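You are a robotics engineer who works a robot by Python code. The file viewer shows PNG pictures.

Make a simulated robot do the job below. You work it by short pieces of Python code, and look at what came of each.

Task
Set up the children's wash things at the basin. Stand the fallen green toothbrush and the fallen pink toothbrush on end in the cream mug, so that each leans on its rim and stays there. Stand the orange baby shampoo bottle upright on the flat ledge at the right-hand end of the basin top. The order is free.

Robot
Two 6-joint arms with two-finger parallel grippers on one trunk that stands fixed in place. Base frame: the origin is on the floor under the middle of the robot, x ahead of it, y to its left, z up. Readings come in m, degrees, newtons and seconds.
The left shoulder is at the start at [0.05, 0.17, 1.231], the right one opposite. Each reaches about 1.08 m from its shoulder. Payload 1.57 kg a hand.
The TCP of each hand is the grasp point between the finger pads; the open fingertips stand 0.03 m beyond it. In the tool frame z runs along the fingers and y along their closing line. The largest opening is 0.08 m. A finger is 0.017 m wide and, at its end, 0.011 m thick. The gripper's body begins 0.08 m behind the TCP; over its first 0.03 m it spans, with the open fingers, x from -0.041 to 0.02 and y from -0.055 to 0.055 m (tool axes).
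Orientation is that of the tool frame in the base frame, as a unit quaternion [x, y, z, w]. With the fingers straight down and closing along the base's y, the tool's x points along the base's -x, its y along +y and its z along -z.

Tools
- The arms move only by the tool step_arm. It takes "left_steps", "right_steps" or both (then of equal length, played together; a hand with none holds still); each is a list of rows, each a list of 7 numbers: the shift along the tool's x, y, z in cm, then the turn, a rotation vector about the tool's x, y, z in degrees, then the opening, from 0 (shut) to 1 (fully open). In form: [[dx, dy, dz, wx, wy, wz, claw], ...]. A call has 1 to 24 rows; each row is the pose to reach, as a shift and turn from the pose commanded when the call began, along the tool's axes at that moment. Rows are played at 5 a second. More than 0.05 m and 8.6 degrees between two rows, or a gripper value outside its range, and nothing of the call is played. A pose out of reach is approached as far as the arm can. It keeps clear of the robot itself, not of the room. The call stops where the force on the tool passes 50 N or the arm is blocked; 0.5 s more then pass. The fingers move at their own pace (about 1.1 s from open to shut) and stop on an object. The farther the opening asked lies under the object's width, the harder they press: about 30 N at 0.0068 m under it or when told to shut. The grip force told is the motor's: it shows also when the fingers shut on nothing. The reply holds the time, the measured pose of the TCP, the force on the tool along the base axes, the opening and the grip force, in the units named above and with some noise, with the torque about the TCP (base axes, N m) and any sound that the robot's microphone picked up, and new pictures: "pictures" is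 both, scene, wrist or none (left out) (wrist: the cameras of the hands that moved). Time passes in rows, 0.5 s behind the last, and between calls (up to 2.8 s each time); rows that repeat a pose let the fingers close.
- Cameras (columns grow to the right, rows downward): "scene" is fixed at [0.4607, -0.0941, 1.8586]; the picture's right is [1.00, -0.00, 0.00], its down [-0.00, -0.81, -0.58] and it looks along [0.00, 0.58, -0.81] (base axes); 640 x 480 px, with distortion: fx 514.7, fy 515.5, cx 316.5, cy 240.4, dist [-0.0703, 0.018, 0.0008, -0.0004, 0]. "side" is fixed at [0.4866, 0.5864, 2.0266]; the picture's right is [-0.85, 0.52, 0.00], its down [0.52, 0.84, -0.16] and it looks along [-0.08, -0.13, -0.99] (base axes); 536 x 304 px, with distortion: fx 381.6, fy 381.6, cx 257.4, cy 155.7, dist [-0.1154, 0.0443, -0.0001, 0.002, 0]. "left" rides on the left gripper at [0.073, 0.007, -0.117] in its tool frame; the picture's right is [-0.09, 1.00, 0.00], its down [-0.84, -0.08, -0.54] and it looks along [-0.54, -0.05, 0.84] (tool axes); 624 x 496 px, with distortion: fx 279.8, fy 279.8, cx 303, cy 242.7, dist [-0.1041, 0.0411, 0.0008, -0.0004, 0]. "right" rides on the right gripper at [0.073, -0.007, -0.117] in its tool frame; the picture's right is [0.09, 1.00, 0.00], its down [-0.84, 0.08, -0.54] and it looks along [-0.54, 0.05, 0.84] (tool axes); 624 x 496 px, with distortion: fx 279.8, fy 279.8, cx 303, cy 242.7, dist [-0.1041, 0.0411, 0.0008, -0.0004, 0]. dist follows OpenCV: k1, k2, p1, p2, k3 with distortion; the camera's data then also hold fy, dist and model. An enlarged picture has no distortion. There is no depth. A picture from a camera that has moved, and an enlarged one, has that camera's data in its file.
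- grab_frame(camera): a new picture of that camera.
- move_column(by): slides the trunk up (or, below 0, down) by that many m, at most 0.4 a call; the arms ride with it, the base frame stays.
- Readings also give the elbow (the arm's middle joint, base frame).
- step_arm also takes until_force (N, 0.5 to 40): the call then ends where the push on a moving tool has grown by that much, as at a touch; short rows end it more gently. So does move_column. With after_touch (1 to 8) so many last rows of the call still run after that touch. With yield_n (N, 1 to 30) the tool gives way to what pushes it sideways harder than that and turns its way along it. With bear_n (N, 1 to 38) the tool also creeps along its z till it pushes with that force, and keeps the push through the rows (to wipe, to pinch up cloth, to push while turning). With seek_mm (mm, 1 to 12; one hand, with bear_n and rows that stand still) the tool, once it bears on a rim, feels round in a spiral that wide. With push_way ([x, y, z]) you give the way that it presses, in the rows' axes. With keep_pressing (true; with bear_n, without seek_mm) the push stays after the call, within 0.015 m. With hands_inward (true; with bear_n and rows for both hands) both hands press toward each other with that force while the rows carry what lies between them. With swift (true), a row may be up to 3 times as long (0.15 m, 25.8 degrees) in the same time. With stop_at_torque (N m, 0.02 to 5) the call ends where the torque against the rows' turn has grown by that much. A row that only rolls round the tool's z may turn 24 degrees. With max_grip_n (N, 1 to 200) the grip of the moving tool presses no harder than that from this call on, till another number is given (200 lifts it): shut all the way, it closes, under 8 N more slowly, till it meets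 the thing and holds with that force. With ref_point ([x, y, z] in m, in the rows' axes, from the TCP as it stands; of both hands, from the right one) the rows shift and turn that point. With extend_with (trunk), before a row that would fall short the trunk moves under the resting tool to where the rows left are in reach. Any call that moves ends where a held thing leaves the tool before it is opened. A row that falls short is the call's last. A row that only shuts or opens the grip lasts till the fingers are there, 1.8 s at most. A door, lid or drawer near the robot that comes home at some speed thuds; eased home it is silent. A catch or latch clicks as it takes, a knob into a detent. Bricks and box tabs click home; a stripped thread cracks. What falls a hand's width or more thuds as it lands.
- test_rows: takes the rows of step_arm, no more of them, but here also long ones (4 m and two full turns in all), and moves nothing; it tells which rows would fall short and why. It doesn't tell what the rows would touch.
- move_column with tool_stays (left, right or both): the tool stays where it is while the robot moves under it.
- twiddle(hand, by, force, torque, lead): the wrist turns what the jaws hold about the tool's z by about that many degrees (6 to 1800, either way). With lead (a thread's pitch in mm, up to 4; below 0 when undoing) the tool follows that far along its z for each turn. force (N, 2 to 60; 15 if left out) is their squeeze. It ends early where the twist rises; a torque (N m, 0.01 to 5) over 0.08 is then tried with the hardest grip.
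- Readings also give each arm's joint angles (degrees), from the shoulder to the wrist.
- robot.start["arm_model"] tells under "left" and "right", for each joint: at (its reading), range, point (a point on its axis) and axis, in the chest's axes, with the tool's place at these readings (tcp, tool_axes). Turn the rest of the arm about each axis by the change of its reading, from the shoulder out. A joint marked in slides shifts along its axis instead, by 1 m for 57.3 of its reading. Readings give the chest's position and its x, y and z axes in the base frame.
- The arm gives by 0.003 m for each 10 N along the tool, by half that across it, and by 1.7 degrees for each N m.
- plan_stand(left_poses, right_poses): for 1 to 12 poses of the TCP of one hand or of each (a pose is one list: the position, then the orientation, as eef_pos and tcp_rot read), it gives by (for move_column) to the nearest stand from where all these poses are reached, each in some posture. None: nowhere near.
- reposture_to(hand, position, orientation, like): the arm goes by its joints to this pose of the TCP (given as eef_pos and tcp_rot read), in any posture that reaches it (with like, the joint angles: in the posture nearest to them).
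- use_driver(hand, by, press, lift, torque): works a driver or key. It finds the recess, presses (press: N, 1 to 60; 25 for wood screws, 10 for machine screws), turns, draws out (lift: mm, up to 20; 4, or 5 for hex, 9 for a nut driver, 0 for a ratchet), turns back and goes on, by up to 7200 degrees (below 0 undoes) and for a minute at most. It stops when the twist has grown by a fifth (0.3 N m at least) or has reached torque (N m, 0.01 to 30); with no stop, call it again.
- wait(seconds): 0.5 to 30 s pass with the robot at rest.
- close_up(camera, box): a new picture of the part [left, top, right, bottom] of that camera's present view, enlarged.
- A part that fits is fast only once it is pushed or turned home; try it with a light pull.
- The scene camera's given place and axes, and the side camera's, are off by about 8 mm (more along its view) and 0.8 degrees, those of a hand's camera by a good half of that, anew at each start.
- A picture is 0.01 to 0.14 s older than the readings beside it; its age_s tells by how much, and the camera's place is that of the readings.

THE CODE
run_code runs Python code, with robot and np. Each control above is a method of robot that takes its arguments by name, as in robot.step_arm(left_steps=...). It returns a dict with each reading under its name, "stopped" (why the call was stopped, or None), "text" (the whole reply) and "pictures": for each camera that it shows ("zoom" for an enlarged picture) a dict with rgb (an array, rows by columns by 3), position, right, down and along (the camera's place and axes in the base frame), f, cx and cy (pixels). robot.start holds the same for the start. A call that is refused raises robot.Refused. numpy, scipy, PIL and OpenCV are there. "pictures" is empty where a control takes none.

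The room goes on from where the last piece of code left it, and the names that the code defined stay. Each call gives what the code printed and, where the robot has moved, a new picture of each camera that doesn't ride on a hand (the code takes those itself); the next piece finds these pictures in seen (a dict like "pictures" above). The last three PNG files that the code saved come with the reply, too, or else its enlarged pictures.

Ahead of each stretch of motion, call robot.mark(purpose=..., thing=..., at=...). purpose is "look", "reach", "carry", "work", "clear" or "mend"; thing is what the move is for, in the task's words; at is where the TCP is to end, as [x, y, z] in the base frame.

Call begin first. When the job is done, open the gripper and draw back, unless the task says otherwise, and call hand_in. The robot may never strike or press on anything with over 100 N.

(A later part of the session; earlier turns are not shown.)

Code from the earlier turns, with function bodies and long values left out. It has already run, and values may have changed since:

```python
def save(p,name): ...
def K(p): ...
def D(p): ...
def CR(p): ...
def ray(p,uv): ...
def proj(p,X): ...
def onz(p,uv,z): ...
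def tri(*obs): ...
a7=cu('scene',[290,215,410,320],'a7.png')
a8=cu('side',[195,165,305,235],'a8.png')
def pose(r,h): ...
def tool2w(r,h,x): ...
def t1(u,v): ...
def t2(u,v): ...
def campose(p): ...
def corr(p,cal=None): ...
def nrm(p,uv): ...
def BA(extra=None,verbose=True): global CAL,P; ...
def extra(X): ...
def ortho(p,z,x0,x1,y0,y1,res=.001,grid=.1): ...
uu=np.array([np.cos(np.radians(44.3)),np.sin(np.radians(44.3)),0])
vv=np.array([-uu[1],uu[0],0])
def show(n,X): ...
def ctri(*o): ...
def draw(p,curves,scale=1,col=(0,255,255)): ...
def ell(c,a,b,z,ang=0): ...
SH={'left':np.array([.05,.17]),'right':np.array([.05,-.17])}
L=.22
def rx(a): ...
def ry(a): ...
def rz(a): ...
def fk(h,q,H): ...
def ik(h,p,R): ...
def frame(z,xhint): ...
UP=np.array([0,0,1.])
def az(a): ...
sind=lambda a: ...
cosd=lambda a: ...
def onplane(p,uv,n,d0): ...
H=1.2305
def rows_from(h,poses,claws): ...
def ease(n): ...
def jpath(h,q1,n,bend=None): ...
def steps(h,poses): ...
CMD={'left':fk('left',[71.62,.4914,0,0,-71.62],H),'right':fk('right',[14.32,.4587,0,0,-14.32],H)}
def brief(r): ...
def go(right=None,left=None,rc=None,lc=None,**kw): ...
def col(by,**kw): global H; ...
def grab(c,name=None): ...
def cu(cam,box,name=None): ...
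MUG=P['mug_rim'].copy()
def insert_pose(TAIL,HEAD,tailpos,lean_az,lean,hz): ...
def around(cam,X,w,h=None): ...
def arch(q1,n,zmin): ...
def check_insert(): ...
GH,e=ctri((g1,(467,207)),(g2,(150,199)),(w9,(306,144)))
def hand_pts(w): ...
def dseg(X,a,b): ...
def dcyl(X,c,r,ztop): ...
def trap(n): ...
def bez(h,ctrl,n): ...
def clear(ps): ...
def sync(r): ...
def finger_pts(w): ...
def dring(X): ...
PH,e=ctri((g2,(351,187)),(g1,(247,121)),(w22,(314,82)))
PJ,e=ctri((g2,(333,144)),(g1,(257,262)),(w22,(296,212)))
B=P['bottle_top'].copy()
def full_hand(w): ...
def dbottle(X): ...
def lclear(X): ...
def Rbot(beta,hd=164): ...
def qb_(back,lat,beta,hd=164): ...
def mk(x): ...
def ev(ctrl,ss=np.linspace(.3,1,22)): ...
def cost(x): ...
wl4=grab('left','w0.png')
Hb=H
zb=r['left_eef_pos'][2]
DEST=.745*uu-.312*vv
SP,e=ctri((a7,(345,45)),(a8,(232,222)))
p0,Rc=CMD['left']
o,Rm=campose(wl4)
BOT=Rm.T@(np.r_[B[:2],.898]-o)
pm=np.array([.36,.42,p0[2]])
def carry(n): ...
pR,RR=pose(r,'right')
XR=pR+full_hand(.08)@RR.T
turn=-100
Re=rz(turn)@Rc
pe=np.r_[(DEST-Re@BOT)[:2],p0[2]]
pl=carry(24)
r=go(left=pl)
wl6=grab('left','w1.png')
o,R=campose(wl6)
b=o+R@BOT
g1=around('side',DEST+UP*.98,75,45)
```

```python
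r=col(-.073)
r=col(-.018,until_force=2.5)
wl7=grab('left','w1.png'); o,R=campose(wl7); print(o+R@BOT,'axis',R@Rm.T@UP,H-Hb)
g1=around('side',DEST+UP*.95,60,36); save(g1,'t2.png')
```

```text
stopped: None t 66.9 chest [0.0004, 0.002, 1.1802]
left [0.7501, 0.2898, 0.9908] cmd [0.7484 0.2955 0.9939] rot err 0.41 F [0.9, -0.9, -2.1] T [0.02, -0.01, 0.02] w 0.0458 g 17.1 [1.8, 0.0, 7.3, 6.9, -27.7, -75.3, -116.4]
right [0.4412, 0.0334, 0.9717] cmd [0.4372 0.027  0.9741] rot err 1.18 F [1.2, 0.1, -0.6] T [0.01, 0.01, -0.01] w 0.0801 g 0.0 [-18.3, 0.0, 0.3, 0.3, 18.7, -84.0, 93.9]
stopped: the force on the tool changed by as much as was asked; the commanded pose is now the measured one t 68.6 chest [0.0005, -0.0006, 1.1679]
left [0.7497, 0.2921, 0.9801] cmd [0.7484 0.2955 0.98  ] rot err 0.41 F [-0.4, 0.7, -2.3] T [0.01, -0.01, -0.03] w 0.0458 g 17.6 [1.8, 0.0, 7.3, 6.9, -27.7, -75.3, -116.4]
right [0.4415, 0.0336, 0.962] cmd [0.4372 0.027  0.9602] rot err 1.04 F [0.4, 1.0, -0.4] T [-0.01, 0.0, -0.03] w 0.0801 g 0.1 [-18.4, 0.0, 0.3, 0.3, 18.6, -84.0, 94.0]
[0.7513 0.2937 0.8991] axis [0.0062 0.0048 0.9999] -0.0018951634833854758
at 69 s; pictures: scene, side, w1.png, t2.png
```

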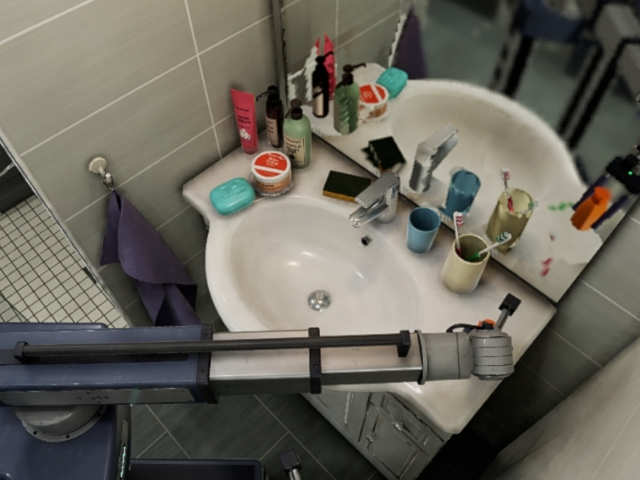

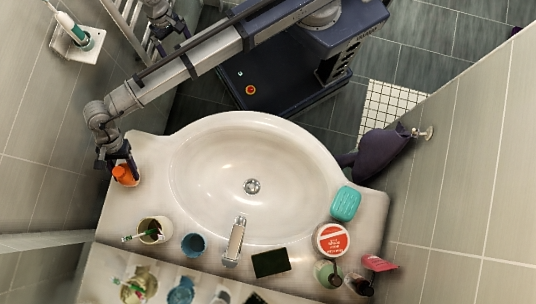

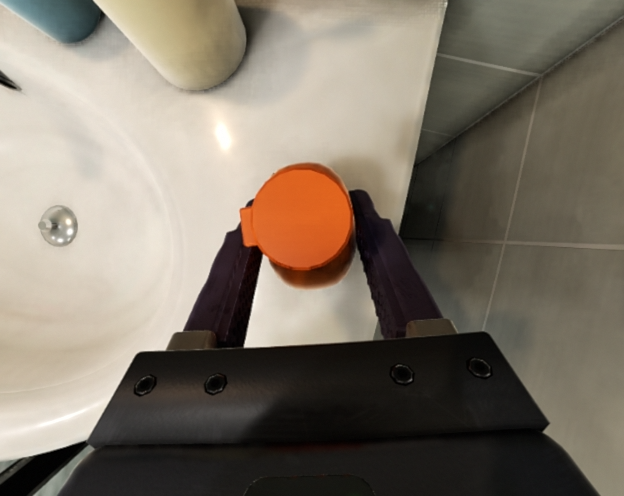

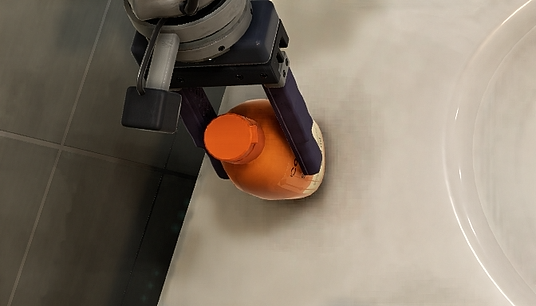

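```python
robot.mark(purpose='clear',thing='orange baby shampoo bottle',at=[float(x) for x in CMD['left'][0]+UP*.19])
r=go(left=[CMD['left']],lc=[1.])
wl8=grab('left','w1.png'); g1=around('side',DEST+UP*.95,60,36); save(g1,'t2.png')
```

```text
stopped: None t 69.9 chest [0.0002, -0.0007, 1.168]
left [0.7493, 0.2919, 0.9803] cmd [0.7484 0.2955 0.98  ] rot err 0.41 F [0.8, 0.7, -0.1] T [0.01, 0.01, 0.03] w 0.08 g 0.0 [1.8, 0.0, 7.3, 6.9, -27.6, -75.4, -116.4]
right [0.4411, 0.0334, 0.9623] cmd [0.4372 0.027  0.9602] rot err 1.04 F [-0.1, 0.4, -0.2] T [0.01, -0.03, 0.04] w 0.0801 g 0.1 [-18.3, 0.0, 0.3, 0.3, 18.6, -84.0, 94.0]
left_mean force [-0.02, -0.17, -0.48]
right_mean force [-0.07, 0.05, 0.16]
left joints allow a turn about the tool's z of [50.0, -280.0]
at 70 s; pictures: scene, side, w1.png, t2.png
```

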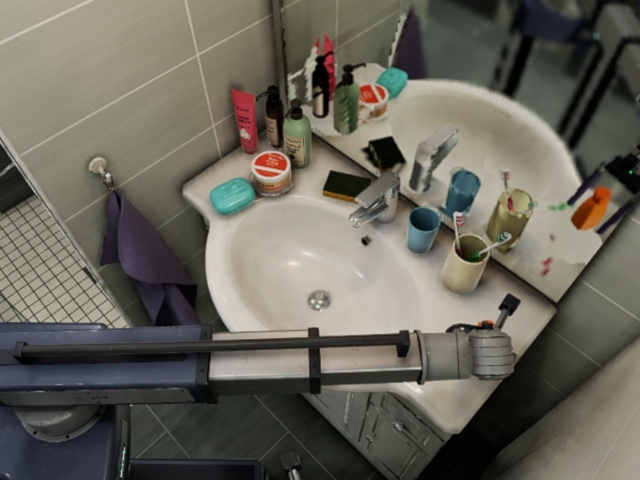

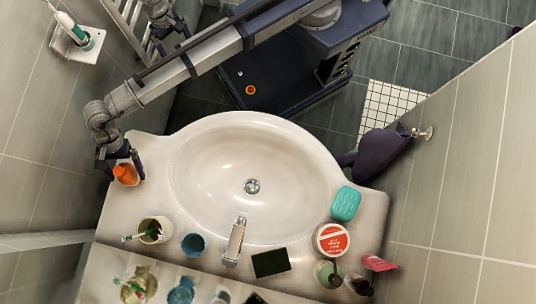

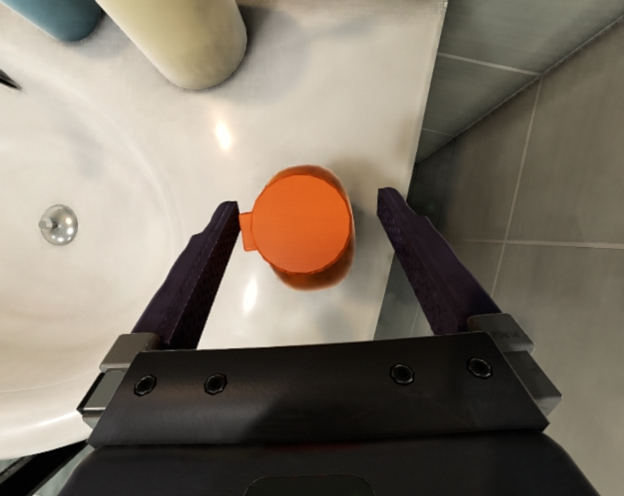

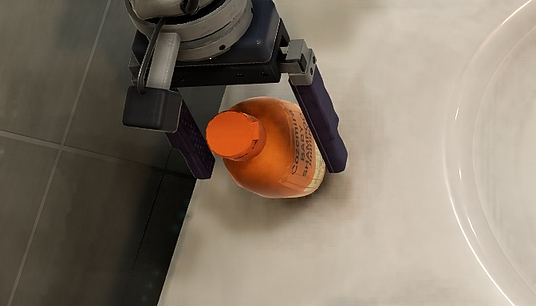

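```python
r=col(.19)
wl9=grab('left','w1.png'); g1=cu('side',[80,140,260,260],'t2.png'); g2=cu('scene',[395,190,575,400],'t3.png')
```

```text
stopped: None t 72.6 chest [0.0009, 0.0001, 1.3591]
left [0.7498, 0.2904, 1.1691] cmd [0.7484 0.2955 1.17  ] rot err 0.34 F [-0.1, -0.1, 0.7] T [0.05, -0.01, 0.01] w 0.08 g 0.1 [1.8, 0.0, 7.3, 6.9, -27.6, -75.4, -116.4]
right [0.4421, 0.0342, 1.1521] cmd [0.4372 0.027  1.1502] rot err 1.18 F [0.0, 0.8, 0.4] T [0.04, 0.01, -0.02] w 0.0801 g 0.1 [-18.2, 0.0, 0.3, 0.3, 18.7, -84.0, 93.9]
at 73 s; pictures: scene, side, w1.png, t2.png, t3.png
```

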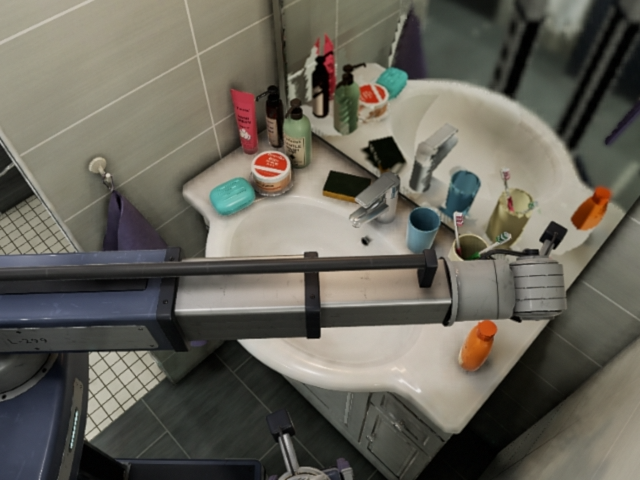

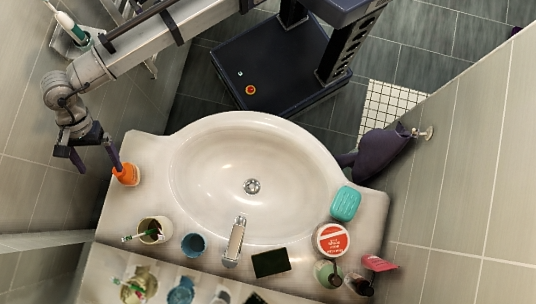

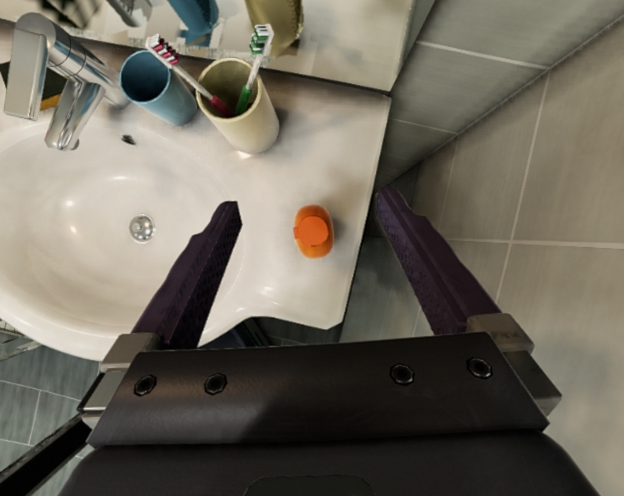

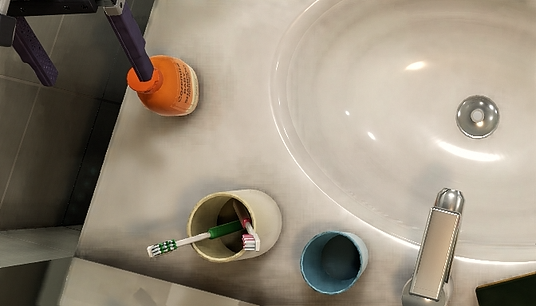

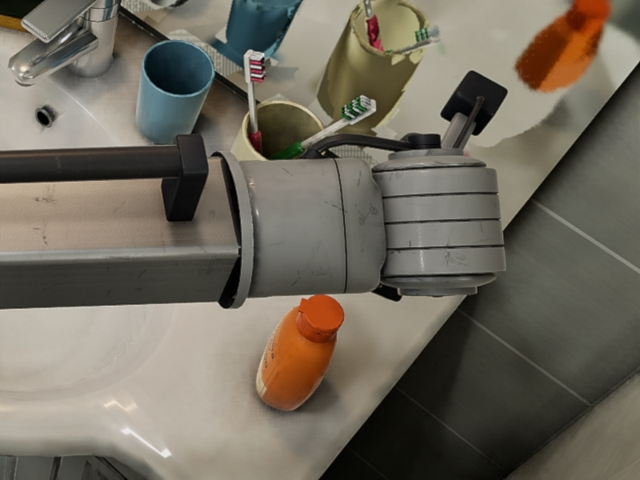

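```python
k1=cu('left',[135,15,300,150],'t1.png'); k2=around('side',MUG+UP*.02,45,26); save(k2,'t2.png')
print(proj(corr(k2),[PH,PJ,GH]))
print(ctri((wl9,(312,230)),(g2,(324,313))))
```

```text
[[368.5919 194.98  ]
 [345.0035 144.2255]
 [122.4557 211.6829]]
(array([0.7502, 0.2942, 1.0289]), [0.0017, 0.0017])
at 73 s; pictures: t1.png, t2.png
```

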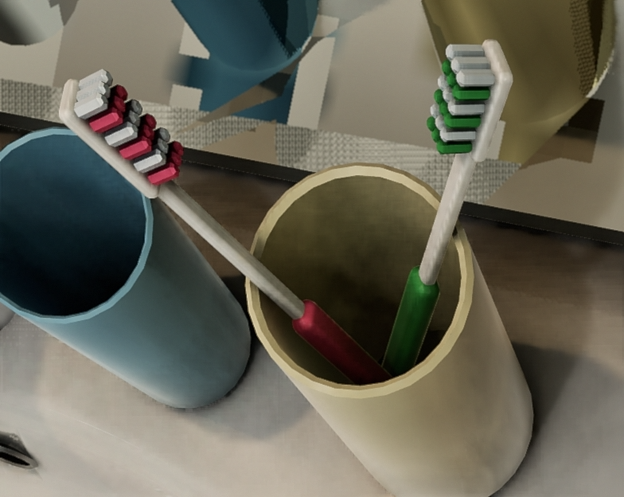

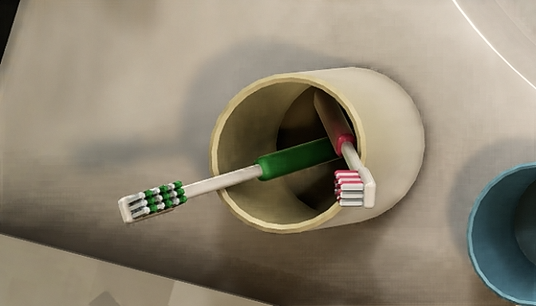

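Request:
hand_in()

```text
Handed in.
```

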